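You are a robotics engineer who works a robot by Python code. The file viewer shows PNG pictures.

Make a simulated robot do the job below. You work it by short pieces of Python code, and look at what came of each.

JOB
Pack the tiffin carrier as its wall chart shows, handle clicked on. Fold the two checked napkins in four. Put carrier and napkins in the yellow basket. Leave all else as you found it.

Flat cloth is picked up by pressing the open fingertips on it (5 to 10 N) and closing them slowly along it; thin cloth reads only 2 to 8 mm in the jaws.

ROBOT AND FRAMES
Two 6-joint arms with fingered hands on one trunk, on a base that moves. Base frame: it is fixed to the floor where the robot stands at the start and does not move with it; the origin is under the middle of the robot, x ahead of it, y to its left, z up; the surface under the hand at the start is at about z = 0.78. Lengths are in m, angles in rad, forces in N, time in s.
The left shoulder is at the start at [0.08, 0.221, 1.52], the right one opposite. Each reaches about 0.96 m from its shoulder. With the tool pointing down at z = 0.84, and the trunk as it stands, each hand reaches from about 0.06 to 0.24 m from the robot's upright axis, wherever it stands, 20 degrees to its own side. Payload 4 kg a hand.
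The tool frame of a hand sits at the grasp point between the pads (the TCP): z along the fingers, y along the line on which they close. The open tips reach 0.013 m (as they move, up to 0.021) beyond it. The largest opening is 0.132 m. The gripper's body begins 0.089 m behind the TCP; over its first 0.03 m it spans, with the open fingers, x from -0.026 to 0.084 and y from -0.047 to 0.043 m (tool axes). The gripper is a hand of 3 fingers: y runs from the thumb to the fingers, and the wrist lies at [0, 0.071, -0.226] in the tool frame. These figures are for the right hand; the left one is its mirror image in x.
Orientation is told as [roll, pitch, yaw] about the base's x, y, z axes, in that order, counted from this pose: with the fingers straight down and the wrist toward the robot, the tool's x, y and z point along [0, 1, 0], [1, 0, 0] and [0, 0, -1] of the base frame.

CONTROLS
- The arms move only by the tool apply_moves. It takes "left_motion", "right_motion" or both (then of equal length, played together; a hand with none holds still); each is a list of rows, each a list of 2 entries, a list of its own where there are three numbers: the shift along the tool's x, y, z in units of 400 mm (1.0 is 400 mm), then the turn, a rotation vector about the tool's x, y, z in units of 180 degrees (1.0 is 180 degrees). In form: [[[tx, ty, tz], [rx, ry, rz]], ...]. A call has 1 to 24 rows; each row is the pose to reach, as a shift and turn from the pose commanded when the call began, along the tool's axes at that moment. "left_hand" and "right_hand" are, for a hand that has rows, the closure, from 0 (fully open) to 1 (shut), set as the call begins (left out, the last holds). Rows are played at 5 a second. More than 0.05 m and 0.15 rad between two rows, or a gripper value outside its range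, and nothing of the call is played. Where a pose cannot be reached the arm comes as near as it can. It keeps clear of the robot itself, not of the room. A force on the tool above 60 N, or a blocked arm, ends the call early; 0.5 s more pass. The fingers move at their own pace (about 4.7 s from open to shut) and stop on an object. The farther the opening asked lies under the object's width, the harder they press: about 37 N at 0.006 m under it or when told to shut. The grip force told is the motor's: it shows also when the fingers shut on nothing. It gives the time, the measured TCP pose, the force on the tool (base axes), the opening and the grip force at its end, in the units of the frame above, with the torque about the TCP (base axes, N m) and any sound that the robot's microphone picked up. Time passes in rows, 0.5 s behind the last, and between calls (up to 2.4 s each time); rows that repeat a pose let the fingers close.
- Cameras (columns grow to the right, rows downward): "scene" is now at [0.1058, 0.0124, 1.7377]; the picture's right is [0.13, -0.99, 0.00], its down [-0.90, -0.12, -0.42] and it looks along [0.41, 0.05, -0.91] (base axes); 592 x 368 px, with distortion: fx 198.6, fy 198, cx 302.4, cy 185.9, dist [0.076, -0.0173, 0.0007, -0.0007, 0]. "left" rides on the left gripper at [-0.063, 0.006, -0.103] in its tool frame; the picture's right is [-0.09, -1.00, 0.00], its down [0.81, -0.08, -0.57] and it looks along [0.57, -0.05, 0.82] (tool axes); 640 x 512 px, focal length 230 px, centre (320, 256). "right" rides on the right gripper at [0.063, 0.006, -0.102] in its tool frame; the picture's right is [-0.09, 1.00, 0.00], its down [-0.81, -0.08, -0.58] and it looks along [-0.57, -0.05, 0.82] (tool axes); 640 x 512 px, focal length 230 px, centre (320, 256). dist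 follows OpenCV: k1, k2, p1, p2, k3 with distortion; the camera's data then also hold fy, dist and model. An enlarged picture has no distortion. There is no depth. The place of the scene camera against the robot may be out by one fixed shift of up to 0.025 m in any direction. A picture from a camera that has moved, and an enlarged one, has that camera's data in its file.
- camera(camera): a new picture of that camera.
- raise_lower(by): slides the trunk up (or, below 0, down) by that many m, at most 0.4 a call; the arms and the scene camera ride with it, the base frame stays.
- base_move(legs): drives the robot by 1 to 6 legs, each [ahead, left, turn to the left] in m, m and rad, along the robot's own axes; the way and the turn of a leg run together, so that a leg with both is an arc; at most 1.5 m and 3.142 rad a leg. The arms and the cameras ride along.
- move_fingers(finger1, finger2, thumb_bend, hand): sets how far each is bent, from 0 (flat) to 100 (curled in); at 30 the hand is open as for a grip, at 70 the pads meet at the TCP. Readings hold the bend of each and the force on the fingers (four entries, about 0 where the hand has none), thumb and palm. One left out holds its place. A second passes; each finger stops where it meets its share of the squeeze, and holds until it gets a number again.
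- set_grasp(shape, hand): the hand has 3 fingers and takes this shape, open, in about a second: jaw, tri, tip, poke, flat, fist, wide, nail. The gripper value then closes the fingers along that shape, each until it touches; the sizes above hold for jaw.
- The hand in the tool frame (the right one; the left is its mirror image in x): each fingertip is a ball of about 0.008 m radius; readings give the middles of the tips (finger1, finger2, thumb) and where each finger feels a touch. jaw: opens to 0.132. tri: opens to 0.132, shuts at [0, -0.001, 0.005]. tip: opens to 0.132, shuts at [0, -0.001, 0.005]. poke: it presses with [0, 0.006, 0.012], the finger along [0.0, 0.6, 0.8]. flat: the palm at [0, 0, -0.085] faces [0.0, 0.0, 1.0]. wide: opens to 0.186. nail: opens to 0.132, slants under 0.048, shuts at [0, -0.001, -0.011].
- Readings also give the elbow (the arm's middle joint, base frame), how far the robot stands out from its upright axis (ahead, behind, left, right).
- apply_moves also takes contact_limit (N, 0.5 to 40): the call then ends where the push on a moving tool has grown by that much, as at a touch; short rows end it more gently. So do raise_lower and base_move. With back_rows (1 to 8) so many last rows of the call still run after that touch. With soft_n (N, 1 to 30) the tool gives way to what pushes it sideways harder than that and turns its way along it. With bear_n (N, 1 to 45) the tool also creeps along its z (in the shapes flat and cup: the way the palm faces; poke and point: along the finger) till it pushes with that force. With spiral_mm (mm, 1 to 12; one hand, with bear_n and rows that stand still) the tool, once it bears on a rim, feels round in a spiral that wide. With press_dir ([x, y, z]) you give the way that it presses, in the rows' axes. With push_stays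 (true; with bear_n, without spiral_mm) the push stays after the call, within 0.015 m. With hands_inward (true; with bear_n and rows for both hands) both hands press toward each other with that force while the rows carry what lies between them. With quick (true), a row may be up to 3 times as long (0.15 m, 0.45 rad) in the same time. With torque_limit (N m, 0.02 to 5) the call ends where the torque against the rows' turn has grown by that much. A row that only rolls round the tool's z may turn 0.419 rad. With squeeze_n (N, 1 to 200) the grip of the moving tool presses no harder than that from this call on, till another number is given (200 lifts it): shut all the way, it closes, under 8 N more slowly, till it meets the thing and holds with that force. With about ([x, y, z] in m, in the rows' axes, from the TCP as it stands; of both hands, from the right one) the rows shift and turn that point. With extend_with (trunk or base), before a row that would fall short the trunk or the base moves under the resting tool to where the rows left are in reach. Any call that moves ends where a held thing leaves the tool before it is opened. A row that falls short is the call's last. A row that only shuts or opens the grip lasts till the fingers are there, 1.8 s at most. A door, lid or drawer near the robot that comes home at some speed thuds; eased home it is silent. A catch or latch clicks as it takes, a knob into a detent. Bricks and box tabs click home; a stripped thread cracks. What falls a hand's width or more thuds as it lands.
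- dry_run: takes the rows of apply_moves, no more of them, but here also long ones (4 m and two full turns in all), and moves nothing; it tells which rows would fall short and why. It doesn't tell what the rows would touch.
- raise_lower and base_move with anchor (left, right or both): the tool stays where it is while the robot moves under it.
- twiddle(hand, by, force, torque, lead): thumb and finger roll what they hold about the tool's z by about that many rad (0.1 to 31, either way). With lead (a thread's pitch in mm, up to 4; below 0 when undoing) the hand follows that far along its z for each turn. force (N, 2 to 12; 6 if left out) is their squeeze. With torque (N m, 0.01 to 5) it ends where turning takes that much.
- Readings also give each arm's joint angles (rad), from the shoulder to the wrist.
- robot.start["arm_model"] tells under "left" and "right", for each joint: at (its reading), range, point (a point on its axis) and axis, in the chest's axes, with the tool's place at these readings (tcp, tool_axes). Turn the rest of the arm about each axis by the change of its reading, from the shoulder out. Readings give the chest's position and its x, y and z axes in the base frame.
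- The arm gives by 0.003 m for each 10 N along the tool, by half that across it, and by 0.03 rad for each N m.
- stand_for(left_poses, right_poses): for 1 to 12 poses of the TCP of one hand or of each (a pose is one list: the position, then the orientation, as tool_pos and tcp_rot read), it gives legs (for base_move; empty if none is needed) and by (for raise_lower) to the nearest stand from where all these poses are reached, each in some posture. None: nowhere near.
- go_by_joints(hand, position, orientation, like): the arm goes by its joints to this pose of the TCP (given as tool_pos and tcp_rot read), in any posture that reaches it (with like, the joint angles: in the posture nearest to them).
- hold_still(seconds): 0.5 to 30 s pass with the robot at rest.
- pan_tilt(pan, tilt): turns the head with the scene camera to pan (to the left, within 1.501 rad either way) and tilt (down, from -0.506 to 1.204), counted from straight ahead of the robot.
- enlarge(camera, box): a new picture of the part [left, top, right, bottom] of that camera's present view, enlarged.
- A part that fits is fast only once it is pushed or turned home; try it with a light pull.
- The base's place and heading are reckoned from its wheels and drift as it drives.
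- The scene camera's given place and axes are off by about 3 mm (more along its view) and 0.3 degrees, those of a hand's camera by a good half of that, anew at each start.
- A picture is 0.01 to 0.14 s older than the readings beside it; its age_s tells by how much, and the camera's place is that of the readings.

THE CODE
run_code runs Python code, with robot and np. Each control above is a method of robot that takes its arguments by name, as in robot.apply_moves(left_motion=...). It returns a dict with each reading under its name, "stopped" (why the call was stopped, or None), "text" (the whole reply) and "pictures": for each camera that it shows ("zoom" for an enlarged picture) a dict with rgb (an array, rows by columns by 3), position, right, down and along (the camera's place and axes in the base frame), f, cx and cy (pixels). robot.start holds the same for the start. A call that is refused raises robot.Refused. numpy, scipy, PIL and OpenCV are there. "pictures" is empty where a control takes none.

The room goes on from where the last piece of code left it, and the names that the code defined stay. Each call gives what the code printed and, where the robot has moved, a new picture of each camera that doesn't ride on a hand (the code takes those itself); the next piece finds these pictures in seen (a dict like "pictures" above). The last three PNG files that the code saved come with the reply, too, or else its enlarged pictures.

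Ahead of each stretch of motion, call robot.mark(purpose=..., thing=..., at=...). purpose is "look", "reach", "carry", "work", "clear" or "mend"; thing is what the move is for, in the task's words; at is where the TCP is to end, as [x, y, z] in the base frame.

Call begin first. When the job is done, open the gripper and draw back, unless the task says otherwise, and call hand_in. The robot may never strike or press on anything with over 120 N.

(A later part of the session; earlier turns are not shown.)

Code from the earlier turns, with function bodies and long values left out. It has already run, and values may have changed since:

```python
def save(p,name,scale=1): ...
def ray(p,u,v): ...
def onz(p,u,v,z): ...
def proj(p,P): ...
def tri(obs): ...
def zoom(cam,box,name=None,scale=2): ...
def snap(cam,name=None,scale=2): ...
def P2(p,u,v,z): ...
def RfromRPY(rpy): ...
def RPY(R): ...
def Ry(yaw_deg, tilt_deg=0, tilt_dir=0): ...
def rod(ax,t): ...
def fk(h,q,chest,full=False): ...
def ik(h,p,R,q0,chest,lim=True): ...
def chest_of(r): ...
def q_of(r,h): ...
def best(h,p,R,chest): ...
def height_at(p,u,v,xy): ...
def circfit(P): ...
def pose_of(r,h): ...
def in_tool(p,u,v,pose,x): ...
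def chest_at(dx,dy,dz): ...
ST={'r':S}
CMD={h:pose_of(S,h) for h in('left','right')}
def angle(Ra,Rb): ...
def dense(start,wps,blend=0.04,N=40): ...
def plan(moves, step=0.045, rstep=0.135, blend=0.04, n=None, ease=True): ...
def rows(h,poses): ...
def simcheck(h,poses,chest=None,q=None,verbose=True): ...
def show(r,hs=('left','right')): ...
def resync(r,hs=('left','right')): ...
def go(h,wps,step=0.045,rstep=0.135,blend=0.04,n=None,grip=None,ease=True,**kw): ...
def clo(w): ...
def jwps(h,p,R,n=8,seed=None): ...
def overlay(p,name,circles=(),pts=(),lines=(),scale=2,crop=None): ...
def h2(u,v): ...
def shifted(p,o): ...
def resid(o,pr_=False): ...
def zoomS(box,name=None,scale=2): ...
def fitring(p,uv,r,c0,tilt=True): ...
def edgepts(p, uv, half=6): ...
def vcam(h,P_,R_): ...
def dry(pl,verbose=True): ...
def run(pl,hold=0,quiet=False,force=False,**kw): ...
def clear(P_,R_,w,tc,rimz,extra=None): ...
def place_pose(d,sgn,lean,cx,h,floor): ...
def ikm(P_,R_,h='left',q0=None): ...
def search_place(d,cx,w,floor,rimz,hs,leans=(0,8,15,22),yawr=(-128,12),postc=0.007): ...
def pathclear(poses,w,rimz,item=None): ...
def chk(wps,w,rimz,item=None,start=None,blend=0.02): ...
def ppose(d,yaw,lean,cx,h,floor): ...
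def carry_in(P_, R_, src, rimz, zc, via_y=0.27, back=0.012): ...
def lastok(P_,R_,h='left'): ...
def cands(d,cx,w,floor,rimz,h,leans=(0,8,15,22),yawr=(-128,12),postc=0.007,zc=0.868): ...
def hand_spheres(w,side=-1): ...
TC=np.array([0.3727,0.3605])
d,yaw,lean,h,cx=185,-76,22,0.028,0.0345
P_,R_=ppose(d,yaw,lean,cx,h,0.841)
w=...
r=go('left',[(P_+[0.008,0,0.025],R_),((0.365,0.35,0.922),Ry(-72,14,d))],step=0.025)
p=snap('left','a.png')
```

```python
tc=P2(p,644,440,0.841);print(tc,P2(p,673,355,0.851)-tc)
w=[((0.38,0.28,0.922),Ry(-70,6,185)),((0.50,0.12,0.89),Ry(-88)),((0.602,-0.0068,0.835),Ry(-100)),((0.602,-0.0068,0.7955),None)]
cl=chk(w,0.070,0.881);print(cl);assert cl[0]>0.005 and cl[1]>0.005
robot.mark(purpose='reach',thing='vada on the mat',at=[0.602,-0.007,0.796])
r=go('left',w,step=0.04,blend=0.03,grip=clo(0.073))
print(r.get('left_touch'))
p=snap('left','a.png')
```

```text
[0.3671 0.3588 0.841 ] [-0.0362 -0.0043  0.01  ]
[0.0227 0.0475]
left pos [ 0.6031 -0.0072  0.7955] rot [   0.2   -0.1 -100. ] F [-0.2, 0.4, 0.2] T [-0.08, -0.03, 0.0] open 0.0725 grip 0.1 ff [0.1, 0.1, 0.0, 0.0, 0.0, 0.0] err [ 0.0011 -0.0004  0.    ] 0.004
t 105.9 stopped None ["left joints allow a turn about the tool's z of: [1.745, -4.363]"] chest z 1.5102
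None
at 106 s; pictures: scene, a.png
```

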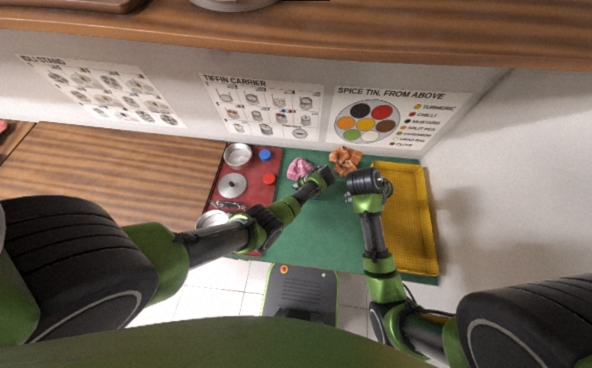

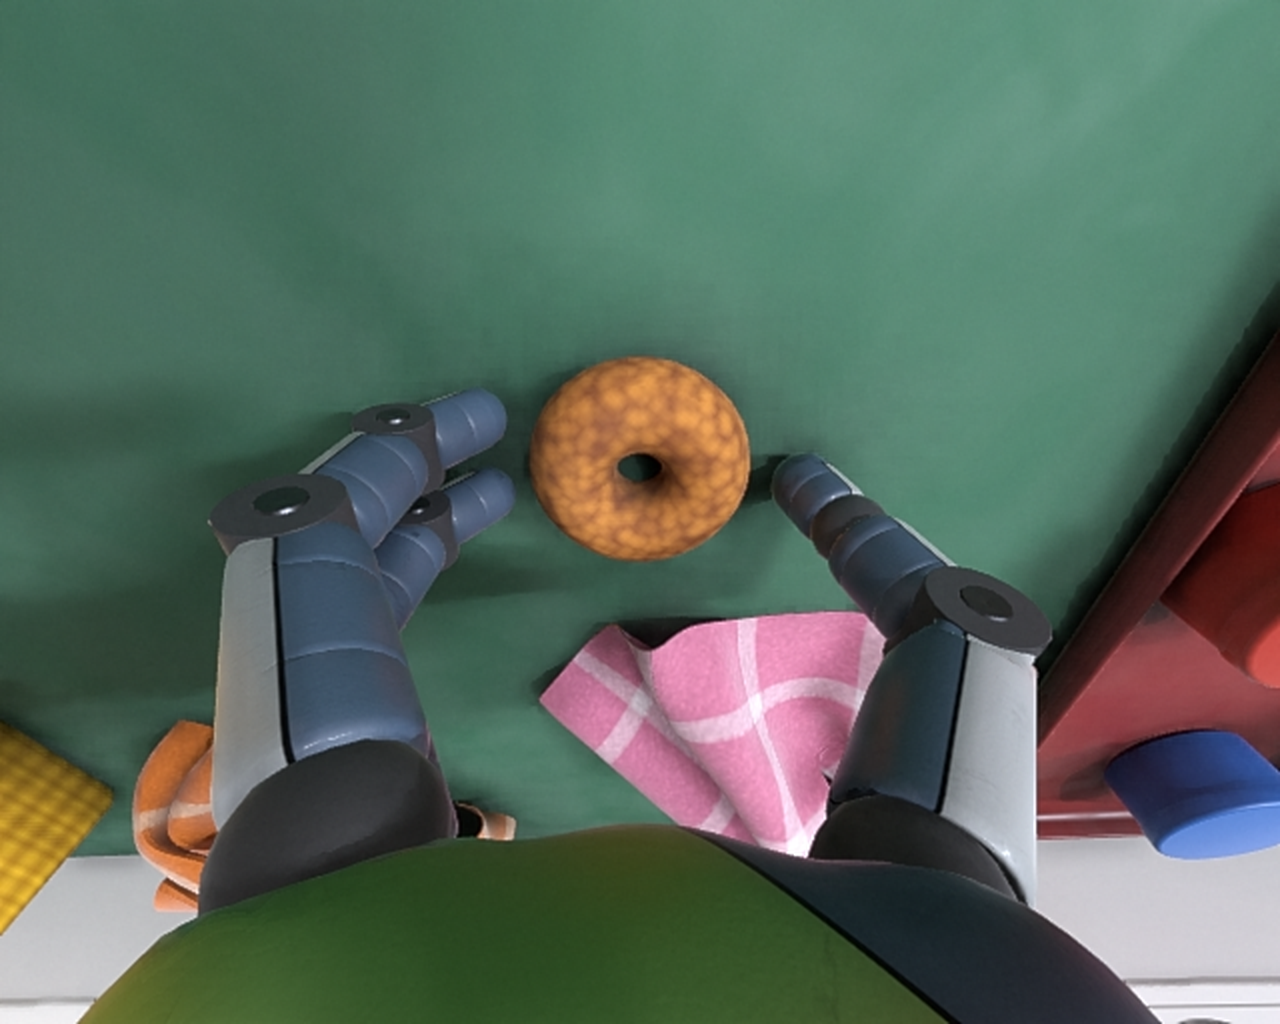

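```python
r=go('left',[(CMD['left'][0],None)],n=4,grip=1.0,squeeze_n=4)
print(r['left_fingertips'],r.get('left_touch'))
zS=zoomS([186,195,256,255],'a.png')
cam_prev=vcam('left',(0.3647,0.3494,0.9211),RfromRPY(np.radians([-13.4,3.1,-72.2])))
print('postB tip',P2(cam_prev,941,128,0.9656),'shoulder',P2(cam_prev,883,162,0.953),'postA shoulder',P2(cam_prev,564,826,0.953))
rr=[(445,395),(470,325),(540,265),(640,237),(720,246),(790,290),(835,360),(849,430),(836,485),(800,565),(730,617),(640,634),(560,620),(490,570)]
print(fitring(cam_prev,rr,0.0705,[0.37,0.36,0.881]),fitring(cam_prev,rr,0.0705,[0.37,0.36,0.881],False))
```

```text
left pos [ 0.6029 -0.0071  0.7954] rot [   0.2    0.  -100. ] F [-0.4, 0.5, 0.1] T [-0.08, -0.04, 0.0] open 0.0528 grip 3.5 ff [1.6, 1.6, 0.1, 0.0, 3.4, 0.0] err [ 0.0009 -0.0003 -0.0001] 0.003
t 107.7 stopped None ["left joints allow a turn about the tool's z of: [1.745, -4.363]"] chest z 1.5102
[[-0.0118, 0.0356, 0.0058], [0.0121, 0.0338, 0.0052], [0.0001, -0.0353, 0.0037]] [[-0.0091, 0.0293, 0.0048], [0.0094, 0.0281, 0.0049], [-0.0001, -0.0283, 0.0037]]
postB tip [0.2942 0.3567 0.9656] shoulder [0.2944 0.3565 0.953 ] postA shoulder [0.4491 0.3606 0.953 ]
(array([ 0.369 ,  0.3564,  0.8806, -0.0008, -0.0367]), np.float64(0.0017500310321964113)) (array([0.3689, 0.3574, 0.8811, 0.    , 0.    ]), np.float64(0.0017202925435682026))
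at 108 s; pictures: scene, a.png
```

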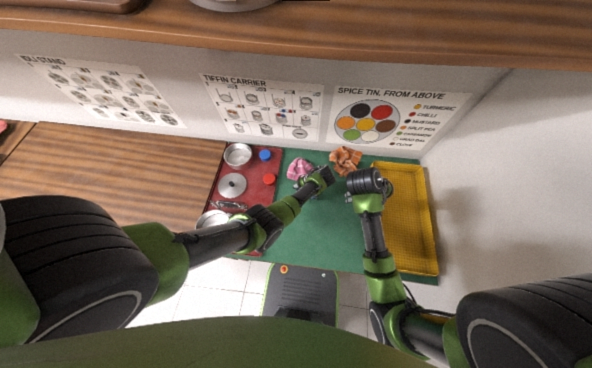

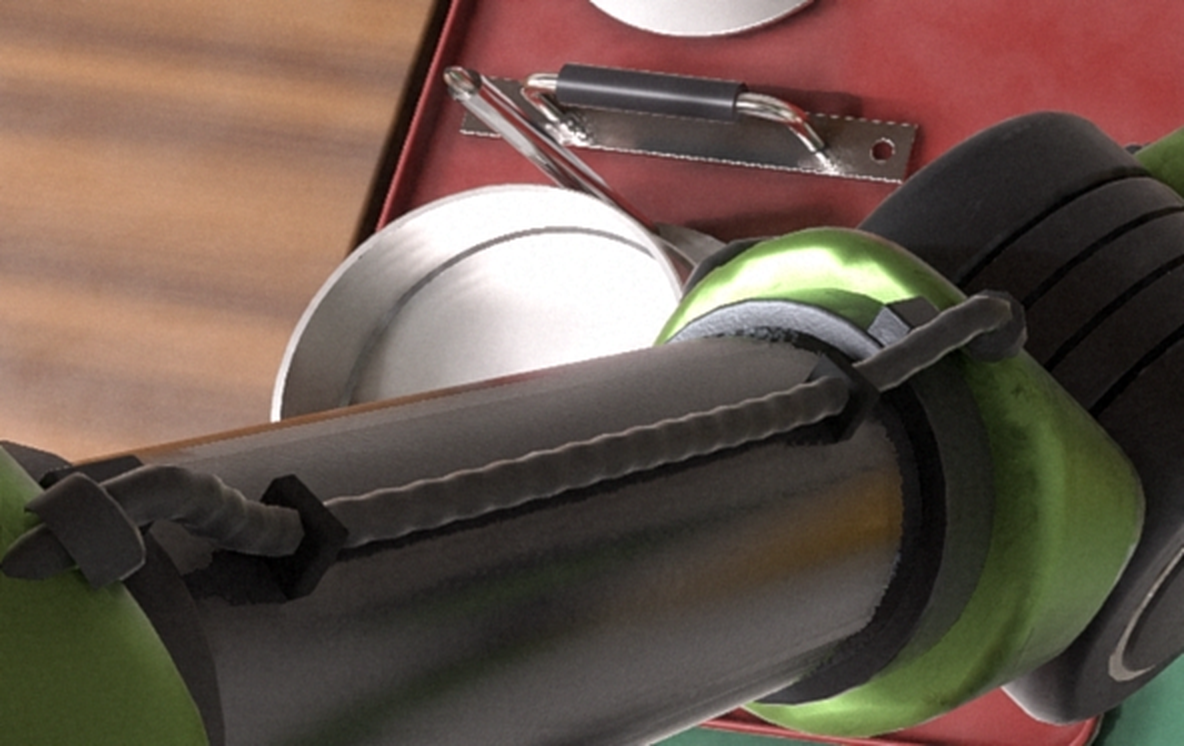

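```python
resync(ST['r'],['left'])
TC=np.array([0.3692,0.3585]);POSTS=[np.array([0.4493,0.3608]),np.array([0.2942,0.3568])]
P_,R_=ppose(8,-87,0,0.027,0.030,0.841)
w=[((0.595,0.0,0.83),None),((0.47,0.17,0.905),Ry(-78)),((0.402,0.29,0.916),Ry(-64)),((0.396,0.355,0.913),Ry(-80)),(P_,R_)]
print(np.round(clear(P_,R_,0.062,TC,0.881),4),chk(w,0.055,0.881,(0.03,0.008)))
robot.mark(purpose='carry',thing='second vada',at=P_.tolist())
r=go('left',w[:-1],step=0.04,blend=0.025)
resync(r,['left'])
r=go('left',w[-1:],step=0.02)
print(r.get('left_touch'))
p=snap('left','a.png',1)
```

```text
[0.0003 0.0171] [0.0019 0.0171 0.0106]
left pos [0.3951 0.3552 0.9125] rot [ -0.1  -0.1 -79.7] F [-0.5, 0.1, 0.1] T [-0.01, -0.1, -0.01] open 0.0528 grip 4.1 ff [1.7, 1.6, 0.1, 0.0, 3.3, 0.0] err [-0.0009  0.0002 -0.0005] 0.006
t 111.6 stopped None ["left joints allow a turn about the tool's z of: [0.175, -0.873]"] chest z 1.5102
left pos [0.3962 0.3617 0.876 ] rot [  0.3  -0.1 -87. ] F [0.0, 0.2, 1.1] T [-0.06, 0.02, -0.01] open 0.0528 grip 4.3 ff [1.5, 1.6, 0.0, 0.0, 3.4, 0.0] err [ 0.0003 -0.0006  0.    ] 0.005
t 112.8 stopped None ["left joints allow a turn about the tool's z of: [0.175, -1.047]"] chest z 1.5102
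[[-0.0084, 0.0293, 0.0047], [0.009, 0.0275, 0.0051], [-0.0002, -0.0289, 0.005]]
at 113 s; pictures: scene, a.png
```

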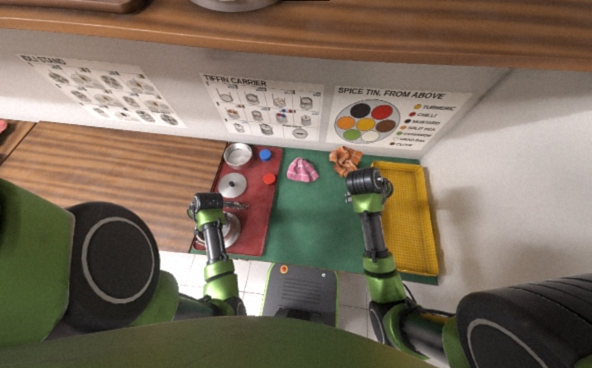

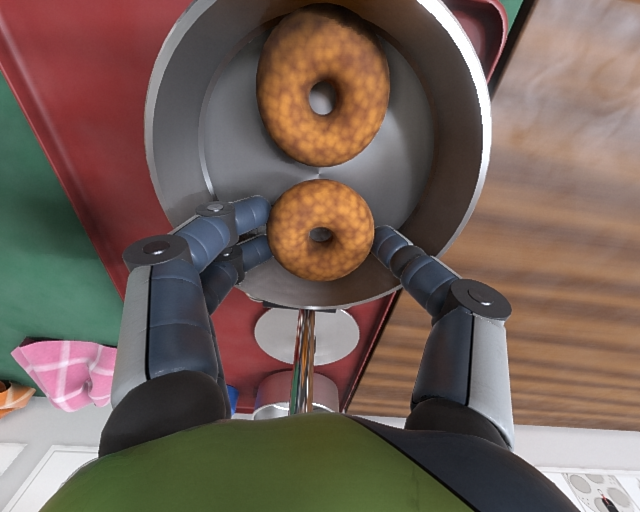

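```python
robot.mark(purpose='clear',thing='second vada',at=[0.396,0.355,0.915])
r=go('left',[(P_,None)],n=2,grip=clo(0.062))
print(r.get('left_touch'))
r=go('left',[((0.395,0.361,0.895),Ry(-85)),((0.396,0.352,0.916),Ry(-78))],step=0.025)
p=snap('left','a.png',1)
w=[((0.403,0.29,0.918),Ry(-64)),((0.48,0.24,0.92),Ry(-72)),((0.66,0.32,0.91),Ry(-118)),((0.7628,0.375,0.875),Ry(-148))]
cl=chk(w,0.07,0.881);print(cl);assert cl[0]>0.005 and cl[1]>0.005
print(dry(plan({'left':w+[((0.7628,0.375,0.809),None)]})))
```

```text
left pos [0.3962 0.3619 0.8764] rot [  0.3  -0.1 -87. ] F [0.2, 0.2, 1.2] T [-0.05, 0.04, -0.01] open 0.0606 grip 0.1 ff [0.0, 0.0, 0.0, 0.0, 0.1, 0.0] err [ 0.0003 -0.0004  0.0004] 0.005
t 114.0 stopped None ["left joints allow a turn about the tool's z of: [0.175, -1.047]"] chest z 1.5102
None
left pos [0.3964 0.3518 0.916 ] rot [  0.3   0.  -78.4] F [-0.5, 0.0, -0.4] T [0.01, -0.08, -0.02] open 0.0614 grip 0.1 ff [0.1, 0.0, 0.0, 0.0, 0.0, 0.0] err [ 0.0004 -0.0002  0.    ] 0.008
t 115.1 stopped None ["left joints allow a turn about the tool's z of: [0.175, -0.698]"] chest z 1.5102
[0.0221 0.0368]
True
at 115 s; pictures: scene, a.png
```

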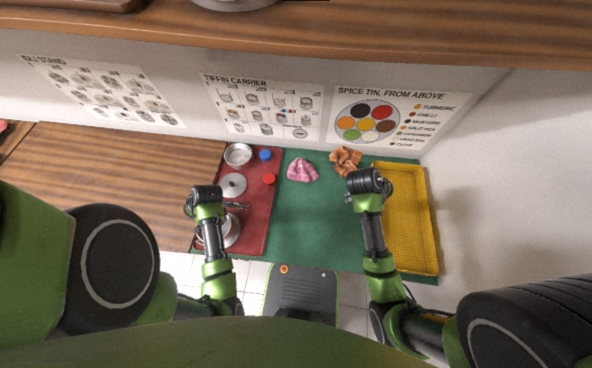

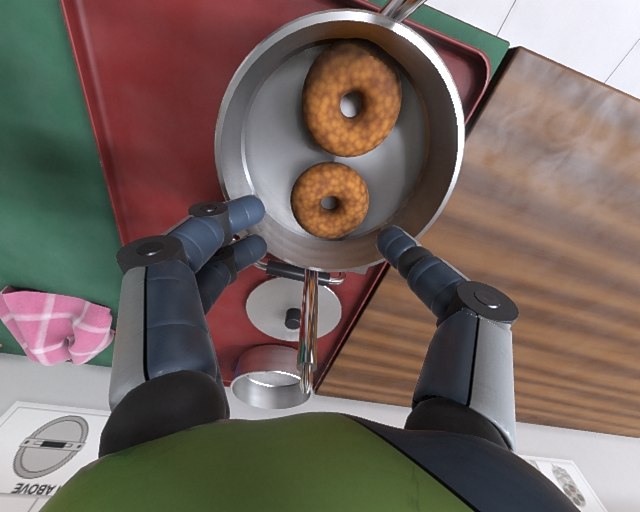

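```python
pV=p
robot.mark(purpose='reach',thing='third tin',at=[0.7628,0.375,0.81])
r=go('left',w,blend=0.04,grip=clo(0.070))
resync(r,['left'])
p=snap('left','a.png');zS=zoomS([186,195,256,255],'b.png')
```

```text
left pos [0.7634 0.3737 0.8761] rot [   0.1    0.1 -147.9] F [-0.8, 0.0, 0.9] T [0.01, -0.1, -0.02] open 0.0686 grip 0.1 ff [0.0, 0.0, 0.0, 0.0, 0.0, 0.0] err [ 0.0006 -0.0013  0.0011] 0.004
t 118.8 stopped None ["left joints allow a turn about the tool's z of: [0.0, -1.047]"] chest z 1.5102
at 119 s; pictures: scene, a.png, b.png
```

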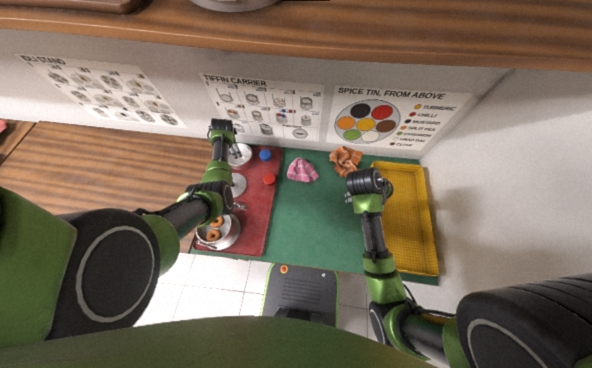

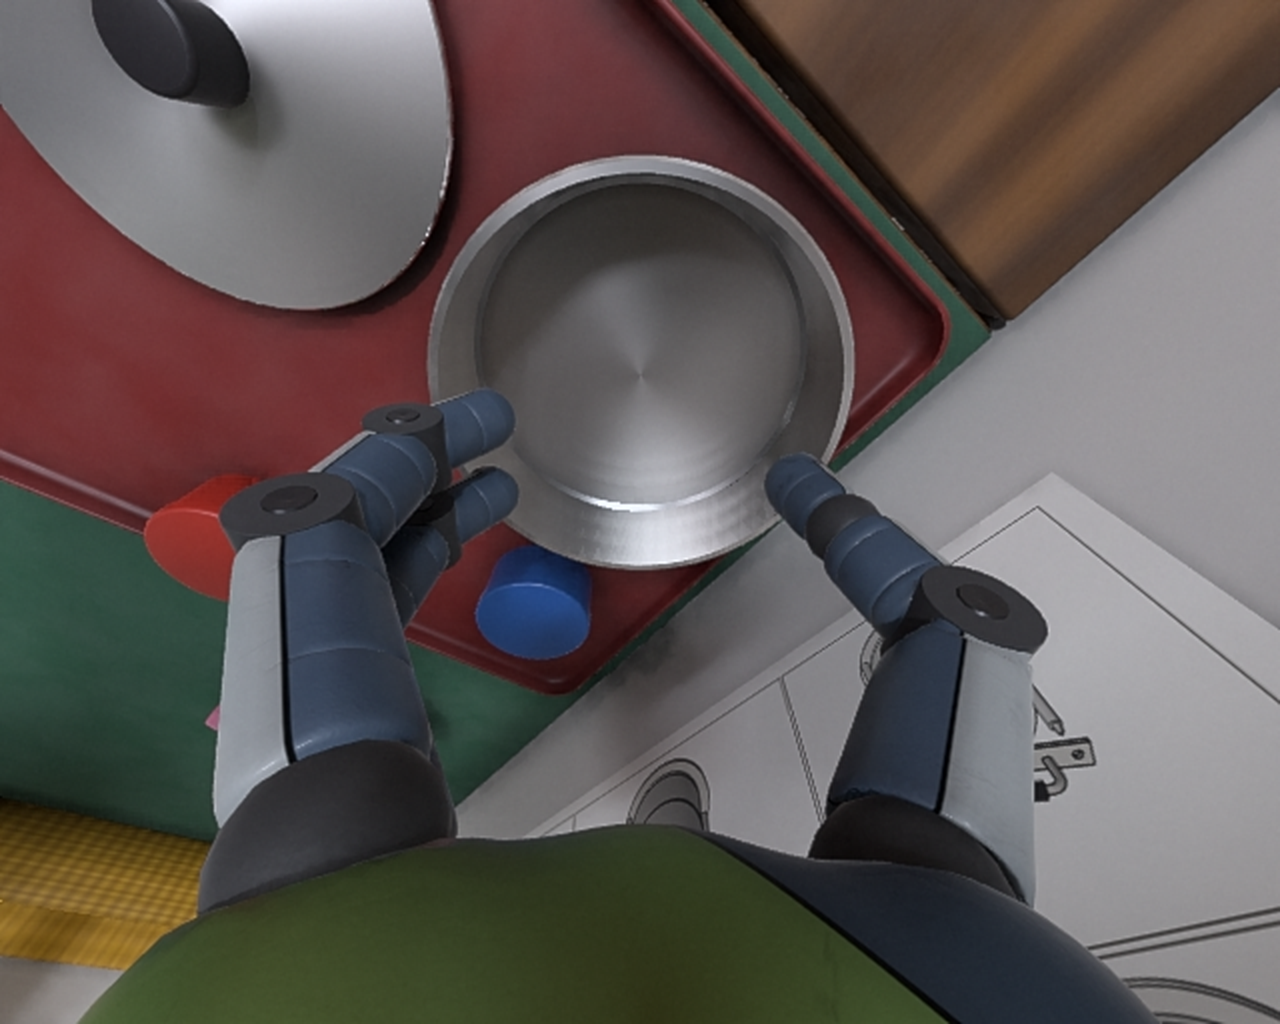

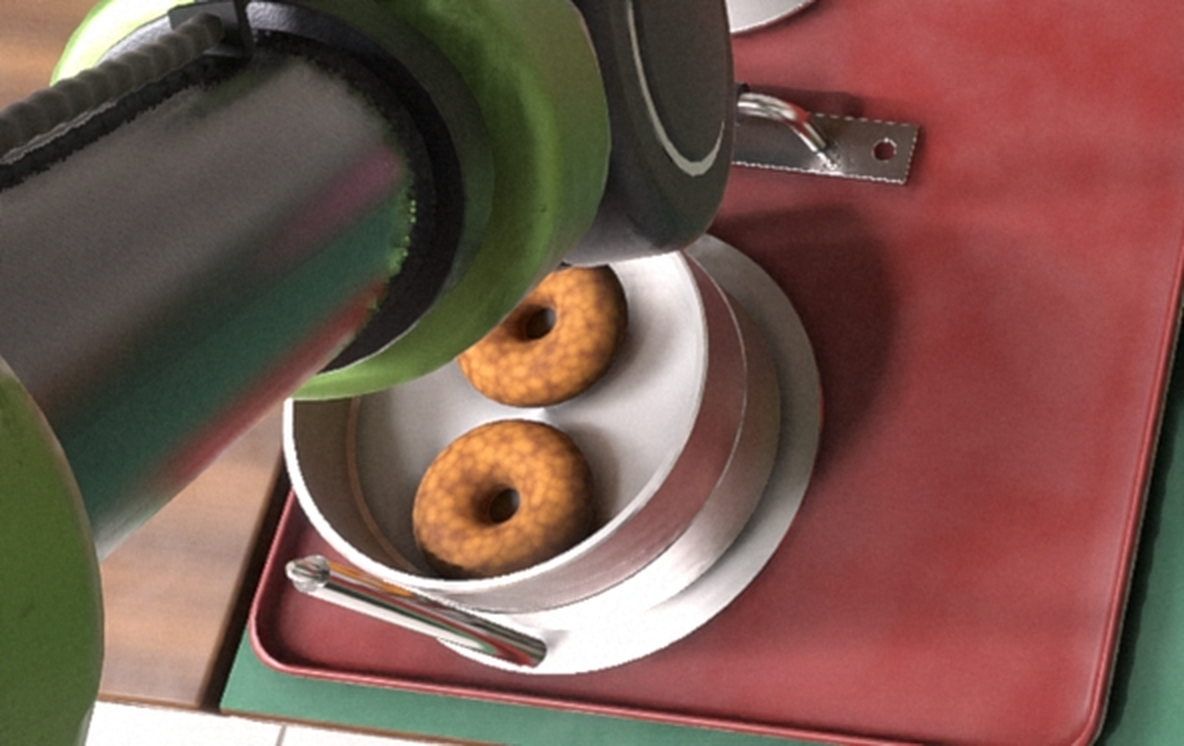

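```python
c3=P2(p,641,376,0.792);print(c3)
print('blue',circfit([P2(p,u,v,0.814) for u,v in [(476,612),(495,586),(535,581),(572,592),(590,620),(572,650),(535,659),(495,646)]]))
print('tin2 scene',P2(zS,541,412,0.841),circfit([P2(zS,u,v,0.881) for u,v in [(283,410),(295,485),(345,552),(410,584),(480,590),(560,565),(650,495),(700,400),(707,330),(690,265)]]),'postB',P2(zS,290,570,0.9656))
print('tin2 hand',fitring(pV,[(432,290),(455,165),(560,50),(700,17),(830,55),(910,170),(929,270),(895,390),(830,470),(740,530),(640,541),(560,525)],0.0705,[0.37,0.36,0.881],False))
r=go('left',[((c3[0],c3[1],0.84),Ry(-148)),((c3[0],c3[1],0.8105),None)],step=0.025)
print(r.get('left_touch'))
r=go('left',[(CMD['left'][0],None)],n=6,grip=clo(0.088),squeeze_n=200)
print(r['left_fingertips'],r.get('left_touch'))
```

```text
[0.7629 0.3739 0.792 ]
blue (array([0.7932, 0.2416]), np.float64(0.030212095294599985), np.float64(0.0010109701218289774))
tin2 scene [0.3699 0.3553 0.841 ] (array([0.3731, 0.3559]), np.float64(0.07072296487279275), np.float64(0.0004915092737554916)) postB [0.2935 0.3582 0.9656]
tin2 hand (array([0.3718, 0.3538, 0.8804, 0.    , 0.    ]), np.float64(0.0029297460719263924))
left pos [0.763  0.3745 0.8114] rot [   0.1    0.1 -148.4] F [0.2, 0.9, -0.2] T [-0.16, 0.03, -0.02] open 0.0686 grip 0.1 ff [0.0, 0.1, 0.0, 0.0, 0.0, 0.0] err [0.0001 0.0006 0.0009] 0.007
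t 120.9 stopped None ["left joints allow a turn about the tool's z of: [0.0, -0.175]"] chest z 1.5102
None
left pos [0.7628 0.3743 0.8113] rot [   0.1    0.2 -148.4] F [-0.2, 0.6, -0.1] T [-0.1, -0.07, -0.02] open 0.0848 grip 0.1 ff [14.8, 12.5, 0.1, 0.0, 27.5, 0.0] err [-0.0001  0.0004  0.0008] 0.008
t 123.6 stopped None ["left joints allow a turn about the tool's z of: [0.0, -0.175]"] chest z 1.5102
[[-0.0112, 0.0484, 0.006], [0.012, 0.0488, 0.006], [-0.0006, -0.05, 0.0046]] [[-0.0145, 0.066, -0.0244], [0.0122, 0.0667, -0.0238], [-0.0013, -0.0656, -0.0247]]
at 124 s; pictures: scene
```

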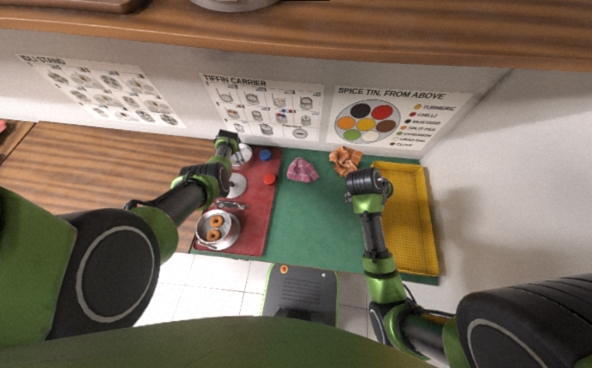

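```python
zS=zoomS([186,195,256,255],'b.png')
robot.mark(purpose='carry',thing='third tin',at=[0.371,0.357,0.906])
r=go('left',[((c3[0],c3[1],0.84),None)],step=0.014)
print(r.get('left_touch'))
assert r['left_finger forces'][4]>15
r=go('left',[((0.73,0.372,0.93),Ry(-132)),((0.56,0.362,1.015),Ry(-98)),((0.40,0.359,1.012),Ry(-70)),((0.371,0.359,1.005),Ry(-65))],step=0.04,blend=0.06)
print(r['left_fingertips'],r.get('left_touch'));resync(r,['left'])
p=snap('left','a.png')
```

```text
left pos [0.7628 0.3744 0.8404] rot [   0.1    0.1 -148.4] F [0.1, 0.6, -0.7] T [-0.07, 0.03, -0.01] open 0.0845 grip 0.1 ff [20.9, 19.5, 0.0, 0.0, 39.7, 0.0] err [-0.0001  0.0005  0.0004] 0.007
t 125.0 stopped None ["left joints allow a turn about the tool's z of: [0.175, -0.698]"] chest z 1.5102
[[-0.0142, 0.0653, -0.0247], [0.0127, 0.0665, -0.025], [-0.0005, -0.0643, -0.0249]]
left pos [0.3707 0.3607 1.0053] rot [  0.1   0.  -65.3] F [0.6, 0.3, 0.2] T [-0.06, 0.08, 0.03] open 0.0858 grip 0.0 ff [25.9, 25.3, 0.1, 0.0, 50.6, 0.0] err [-0.0003  0.0017  0.0003] 0.006
t 129.0 stopped None ["left joints allow a turn about the tool's z of: [0.175, -0.175]"] chest z 1.5102
[[-0.0122, 0.0518, 0.006], [0.0126, 0.0519, 0.0055], [0.0001, -0.0474, 0.0048]] [[-0.0138, 0.0671, -0.0239], [0.0119, 0.0686, -0.025], [-0.0014, -0.0639, -0.024]]
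at 129 s; pictures: scene, b.png, a.png
```

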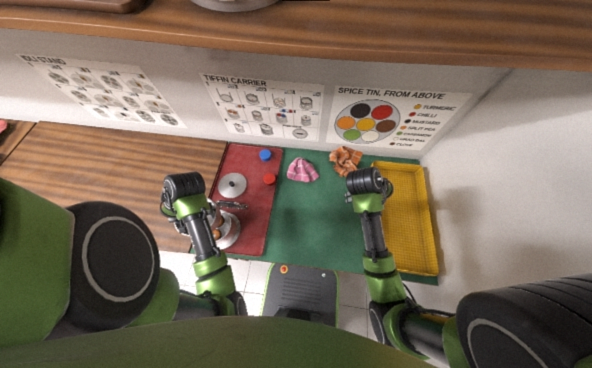

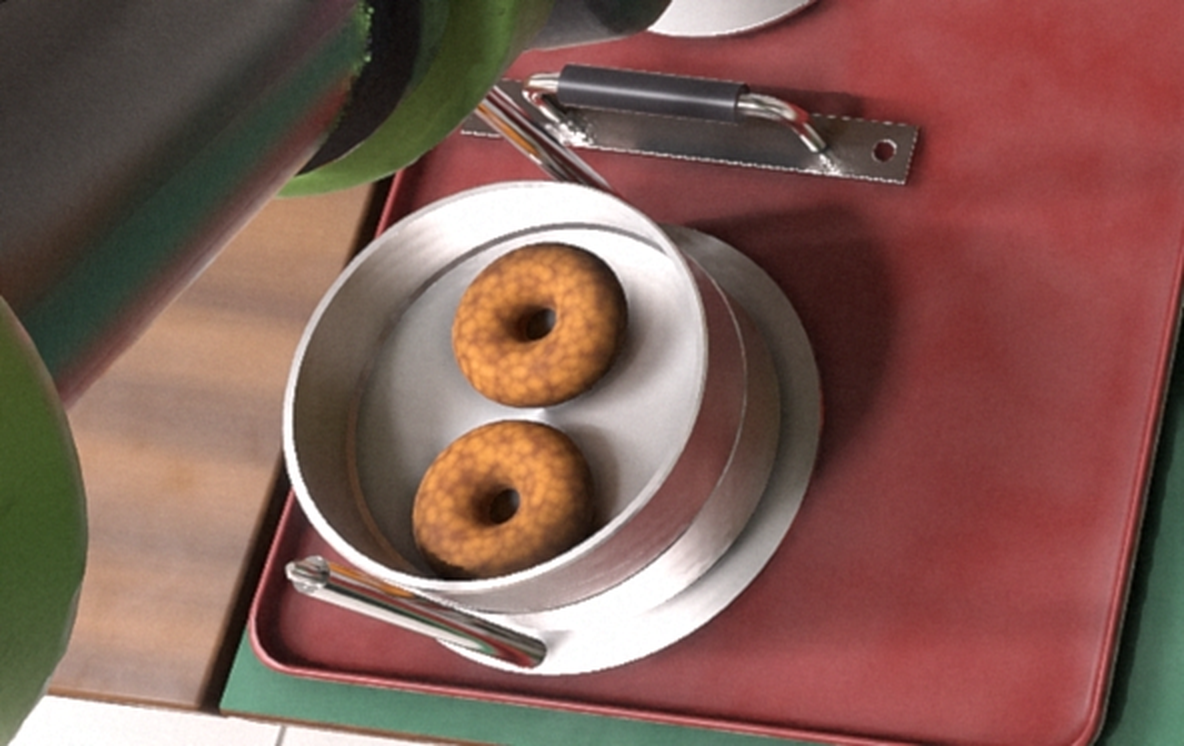

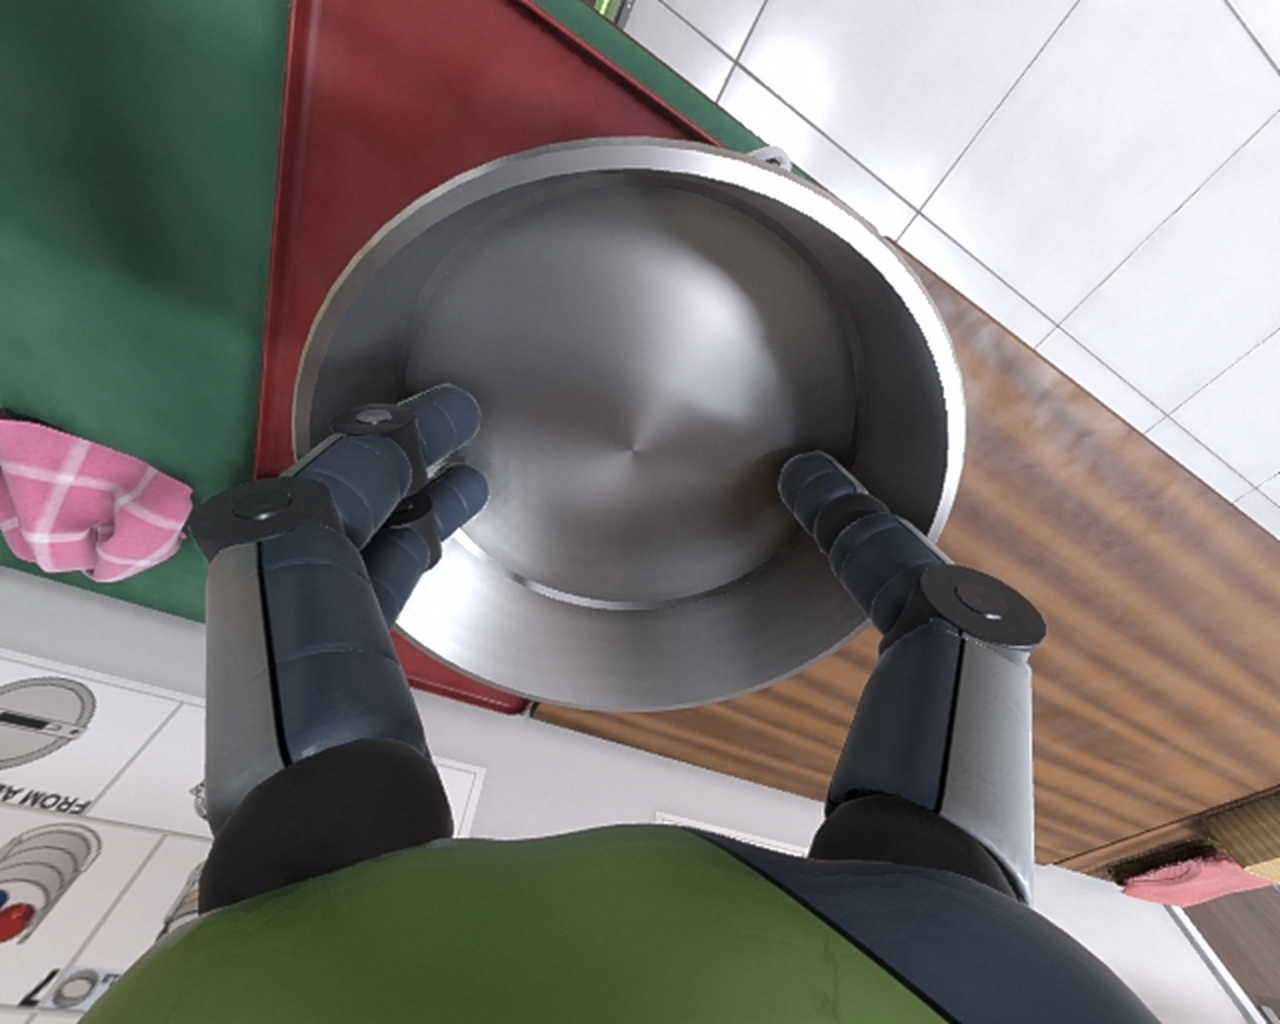

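```python
rr2=[(283,420),(300,345),(345,268),(410,213),(480,186),(540,181),(600,190),(660,228),(697,290),(707,350),(694,430),(650,502),(580,558),(480,590),(410,584),(345,552),(300,495)]
e2=edgepts(zS,rr2,4)
print(fitring(zS,e2,0.0705,[0.37,0.36,0.881]),circfit([P2(zS,u,v,0.881) for u,v in e2]))
print('seam',circfit([P2(zS,u,v,0.835) for u,v in [(720,290),(740,330),(747,380),(735,440),(700,510),(640,572),(560,606),(490,612)]]))
print('plate',circfit([P2(zS,u,v,0.787) for u,v in [(680,226),(750,260),(800,320),(822,400),(808,480),(765,560),(690,633),(600,669),(520,672),(450,645)]]))
print('floor ring',circfit([P2(zS,u,v,0.842) for u,v in [(357,420),(380,340),(430,283),(500,243),(560,228),(620,231),(660,247),(368,500),(400,552)]]))
overlay(zS,'a.png',circles=[(0.3725,0.356,0.881,0.0705),(0.3725,0.356,0.835,0.0705),(0.3715,0.359,0.787,0.0845)])
```

```text
(array([ 0.3728,  0.3568,  0.879 ,  0.0074, -0.0106]), np.float64(0.0005825740904113058)) (array([0.3724, 0.3559]), np.float64(0.07045430030254866), np.float64(0.0007231632067111332))
seam (array([0.3728, 0.3573]), np.float64(0.07082274750015137), np.float64(0.0006545985635834639))
plate (array([0.3725, 0.3578]), np.float64(0.08436120650641021), np.float64(0.000821678573101739))
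floor ring (array([0.3729, 0.355 ]), np.float64(0.06502827094898637), np.float64(0.0012661395975650663))
at 129 s; pictures: a.png
```

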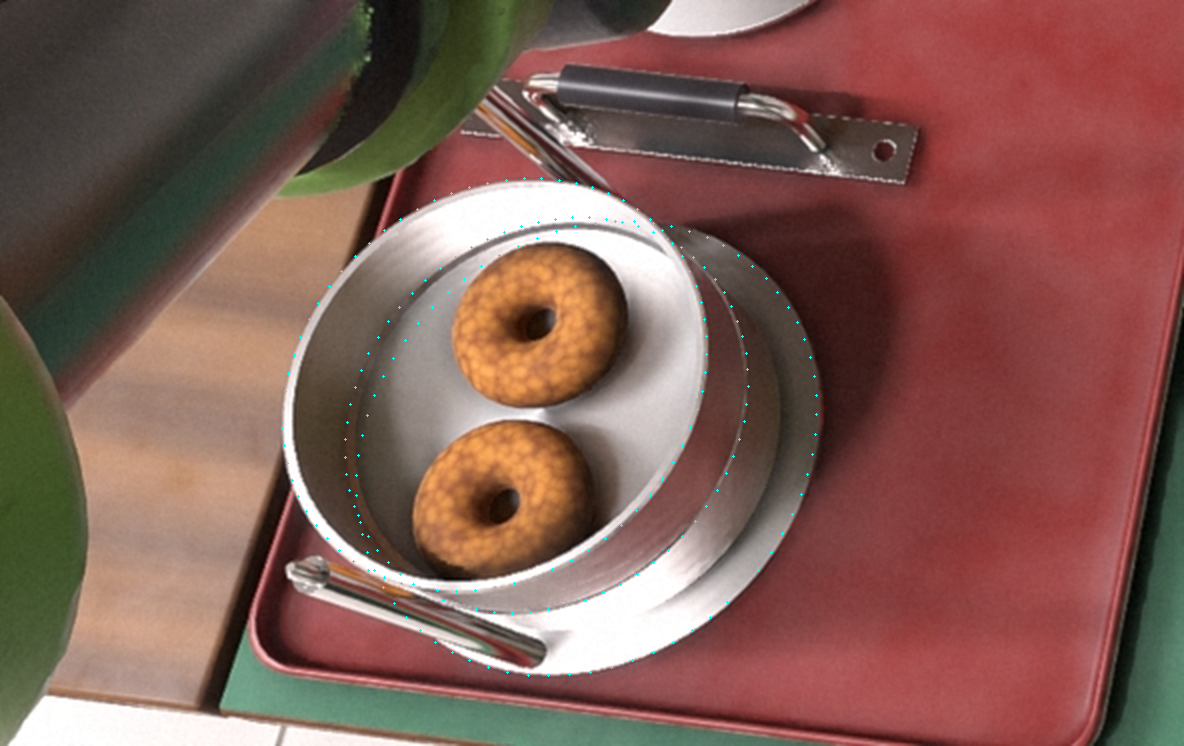

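```python
Pm,Rm=pose_of(ST['r'],'left')
off=(P2(p,633,451,Pm[2]-0.020)-Pm)[:2];print(off)
c=np.r_[np.array([0.3716,0.3574])-off,0];print(c)
r=go('left',[(c+[0,0,1.0],Ry(-65)),(c+[0,0,0.92],Ry(-65))],step=0.015,contact_limit=5,blend=0.003)
if not r['stopped']:
    r=go('left',[(c+[0,0,0.896],None)],step=0.004,contact_limit=5,ease=False)
p=snap('left','a.png',1);zS=zoomS([190,195,285,265],'c.png',1)
```

```text
[ 0.0008 -0.0018]
[0.3708 0.3592 0.    ]
left pos [0.3702 0.3598 0.9195] rot [  0.    0.  -64.8] F [-0.5, 0.0, -0.5] T [0.02, -0.07, 0.01] open 0.0861 grip 0.0 ff [26.4, 23.2, 0.1, 0.1, 49.0, 0.0] err [-0.0006  0.0006 -0.0005] 0.003
t 132.9 stopped None ["left joints allow a turn about the tool's z of: [0.175, -0.524]"] chest z 1.5102
left pos [0.3703 0.3601 0.9077] rot [  0.1   0.3 -64.8] F [0.0, -0.9, 0.9] T [0.18, 0.06, 0.04] open 0.0863 grip 0.1 ff [26.5, 23.1, 0.0, 0.0, 49.7, 0.0] err [-0.0005  0.0009  0.0117] 0.006
t 134.5 stopped stopped in row 6 (left hand): the force on the tool changed by as much as was asked; the commanded pose now lies on the row's line, as far along as the tool got ["left joints allow a turn about the tool's z of: [0.175, -0.698]", "stopped in row 6 (left hand): the force on the tool changed by as much as was asked; the commanded pose now lies on the row's line, as far along as the tool got"] chest z 1.5101
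at 135 s; pictures: scene, a.png, c.png
```

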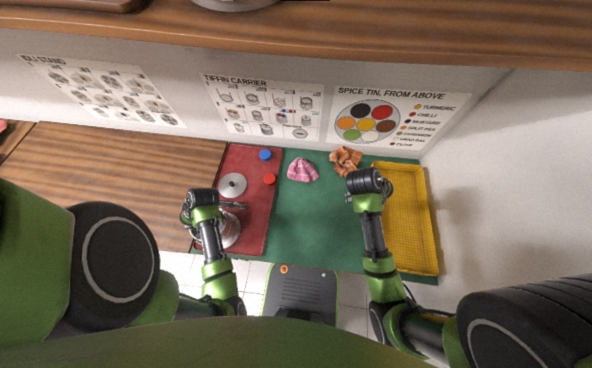

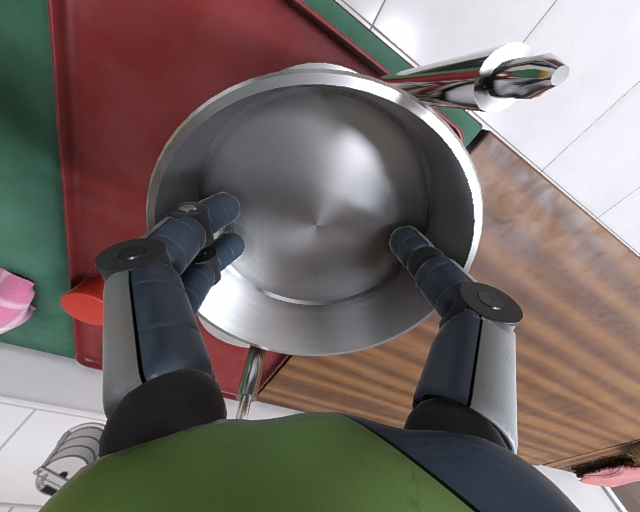

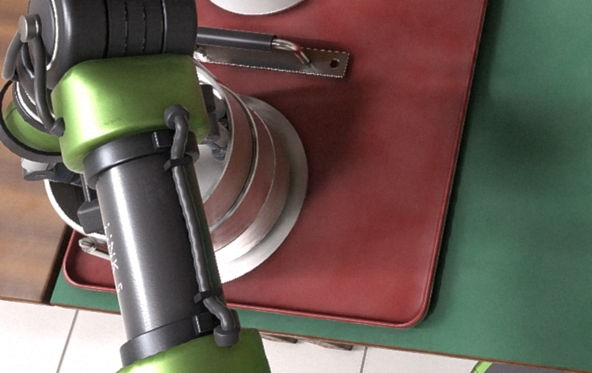

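```python
robot.mark(purpose='clear',thing='third tin',at=[0.378,0.345,0.96])
p0=CMD['left'][0]+[0,-0.001,0]
r=run({'left':[(p0,Ry(-65))]*3},left_hand=clo(0.070))
print(r.get('left_touch'))
r=go('left',[((0.371,0.358,0.94),None),((0.378,0.345,0.96),Ry(-68))],step=0.025)
p=snap('left','a.png')
for d in (0,10,20,180,190,200):
    for h in (0.026,0.030,0.034):
        cs=cands(d,0.032,0.061,0.887,0.927,h,zc=0.962,yawr=(-100,0))
        if cs: print(d,cs[:3]);break
```

```text
left pos [0.37   0.3588 0.9074] rot [ -0.1  -0.3 -65.3] F [-0.2, 0.3, 0.9] T [-0.06, -0.03, 0.01] open 0.0562 grip 0.0 ff [0.1, 0.1, 0.1, 0.1, 0.0, 0.0] err [-0.0003 -0.0003 -0.0003] 0.008
t 135.7 stopped None ["left joints allow a turn about the tool's z of: [0.175, -0.698]"] chest z 1.5102
None
left pos [0.3778 0.3444 0.96  ] rot [  0.   -0.1 -68.2] F [0.0, 0.5, 0.3] T [-0.06, 0.02, 0.01] open 0.0684 grip 0.0 ff [0.0, 0.0, 0.1, 0.1, 0.0, 0.1] err [-0.0002 -0.0006  0.    ] 0.004
t 137.2 stopped None ["left joints allow a turn about the tool's z of: [0.0, -0.349]"] chest z 1.5102
0 [(0.021, 0.0001, 0.32, 0.026, 15, -100), (0.0073, 0.0013, 0.32, 0.026, 22, -100)]
10 [(0.0206, 0.0001, 0.33, 0.026, 15, -90)]
20 [(0.0231, 0.0001, 0.35, 0.026, 15, -80), (0.0113, 0.0013, 0.34, 0.026, 22, -80)]
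180 [(0.0402, 0.0013, 0.21, 0.026, 22, -80), (0.0401, 0.0001, 0.3, 0.026, 15, -80)]
190 [(0.031, 0.0013, 0.1, 0.026, 22, -70), (0.0308, 0.0001, 0.18, 0.026, 15, -70)]
200 [(0.0218, 0.0001, 0.06, 0.026, 15, -60)]
at 137 s; pictures: scene, a.png
```

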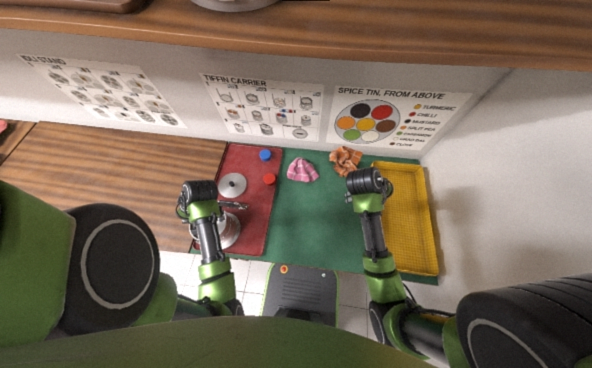

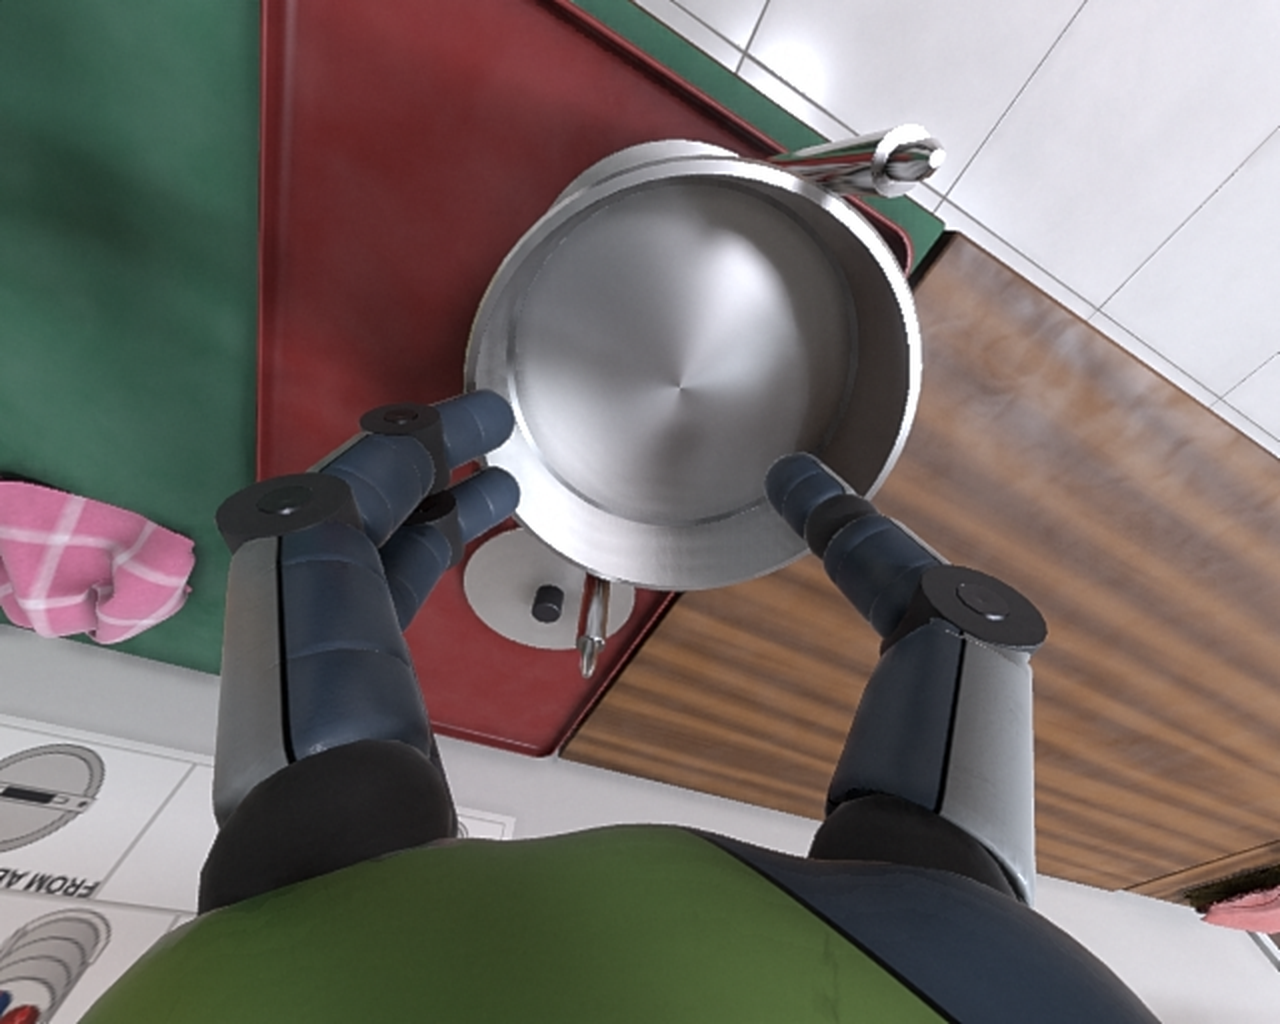

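```python
print(P2(p,681,388,0.887),P2(p,937,158,0.9656),P2(p,587,674,0.9656))
w=[((0.40,0.28,0.962),Ry(-66)),((0.52,0.21,0.92),Ry(-82)),((0.651,0.1895,0.86),Ry(-105)),((0.651,0.1895,0.811),None)]
cl=chk(w,0.072,0.927);print(cl);assert cl[0]>0.005 and cl[1]>0.005
robot.mark(purpose='reach',thing='red pot',at=[0.651,0.1895,0.811])
r=go('left',w,step=0.04,blend=0.03,grip=clo(0.075))
print(r.get('left_touch'))
p=snap('left','a.png',1);zS=zoomS([186,190,256,250],'b.png')
```

```text
[0.3703 0.3583 0.887 ] [0.2945 0.3576 0.9656] [0.4498 0.361  0.9656]
[0.0112 0.045 ]
left pos [0.6505 0.1874 0.8103] rot [   0.    -0.1 -105.3] F [-0.3, 0.5, 0.3] T [-0.09, -0.04, -0.01] open 0.0736 grip 0.1 ff [0.0, 0.0, 0.0, 0.1, 0.0, 0.1] err [-0.0005 -0.0021 -0.0007] 0.006
t 140.1 stopped None ["left joints allow a turn about the tool's z of: [1.222, -4.887]"] chest z 1.5102
None
at 140 s; pictures: scene, a.png, b.png
```

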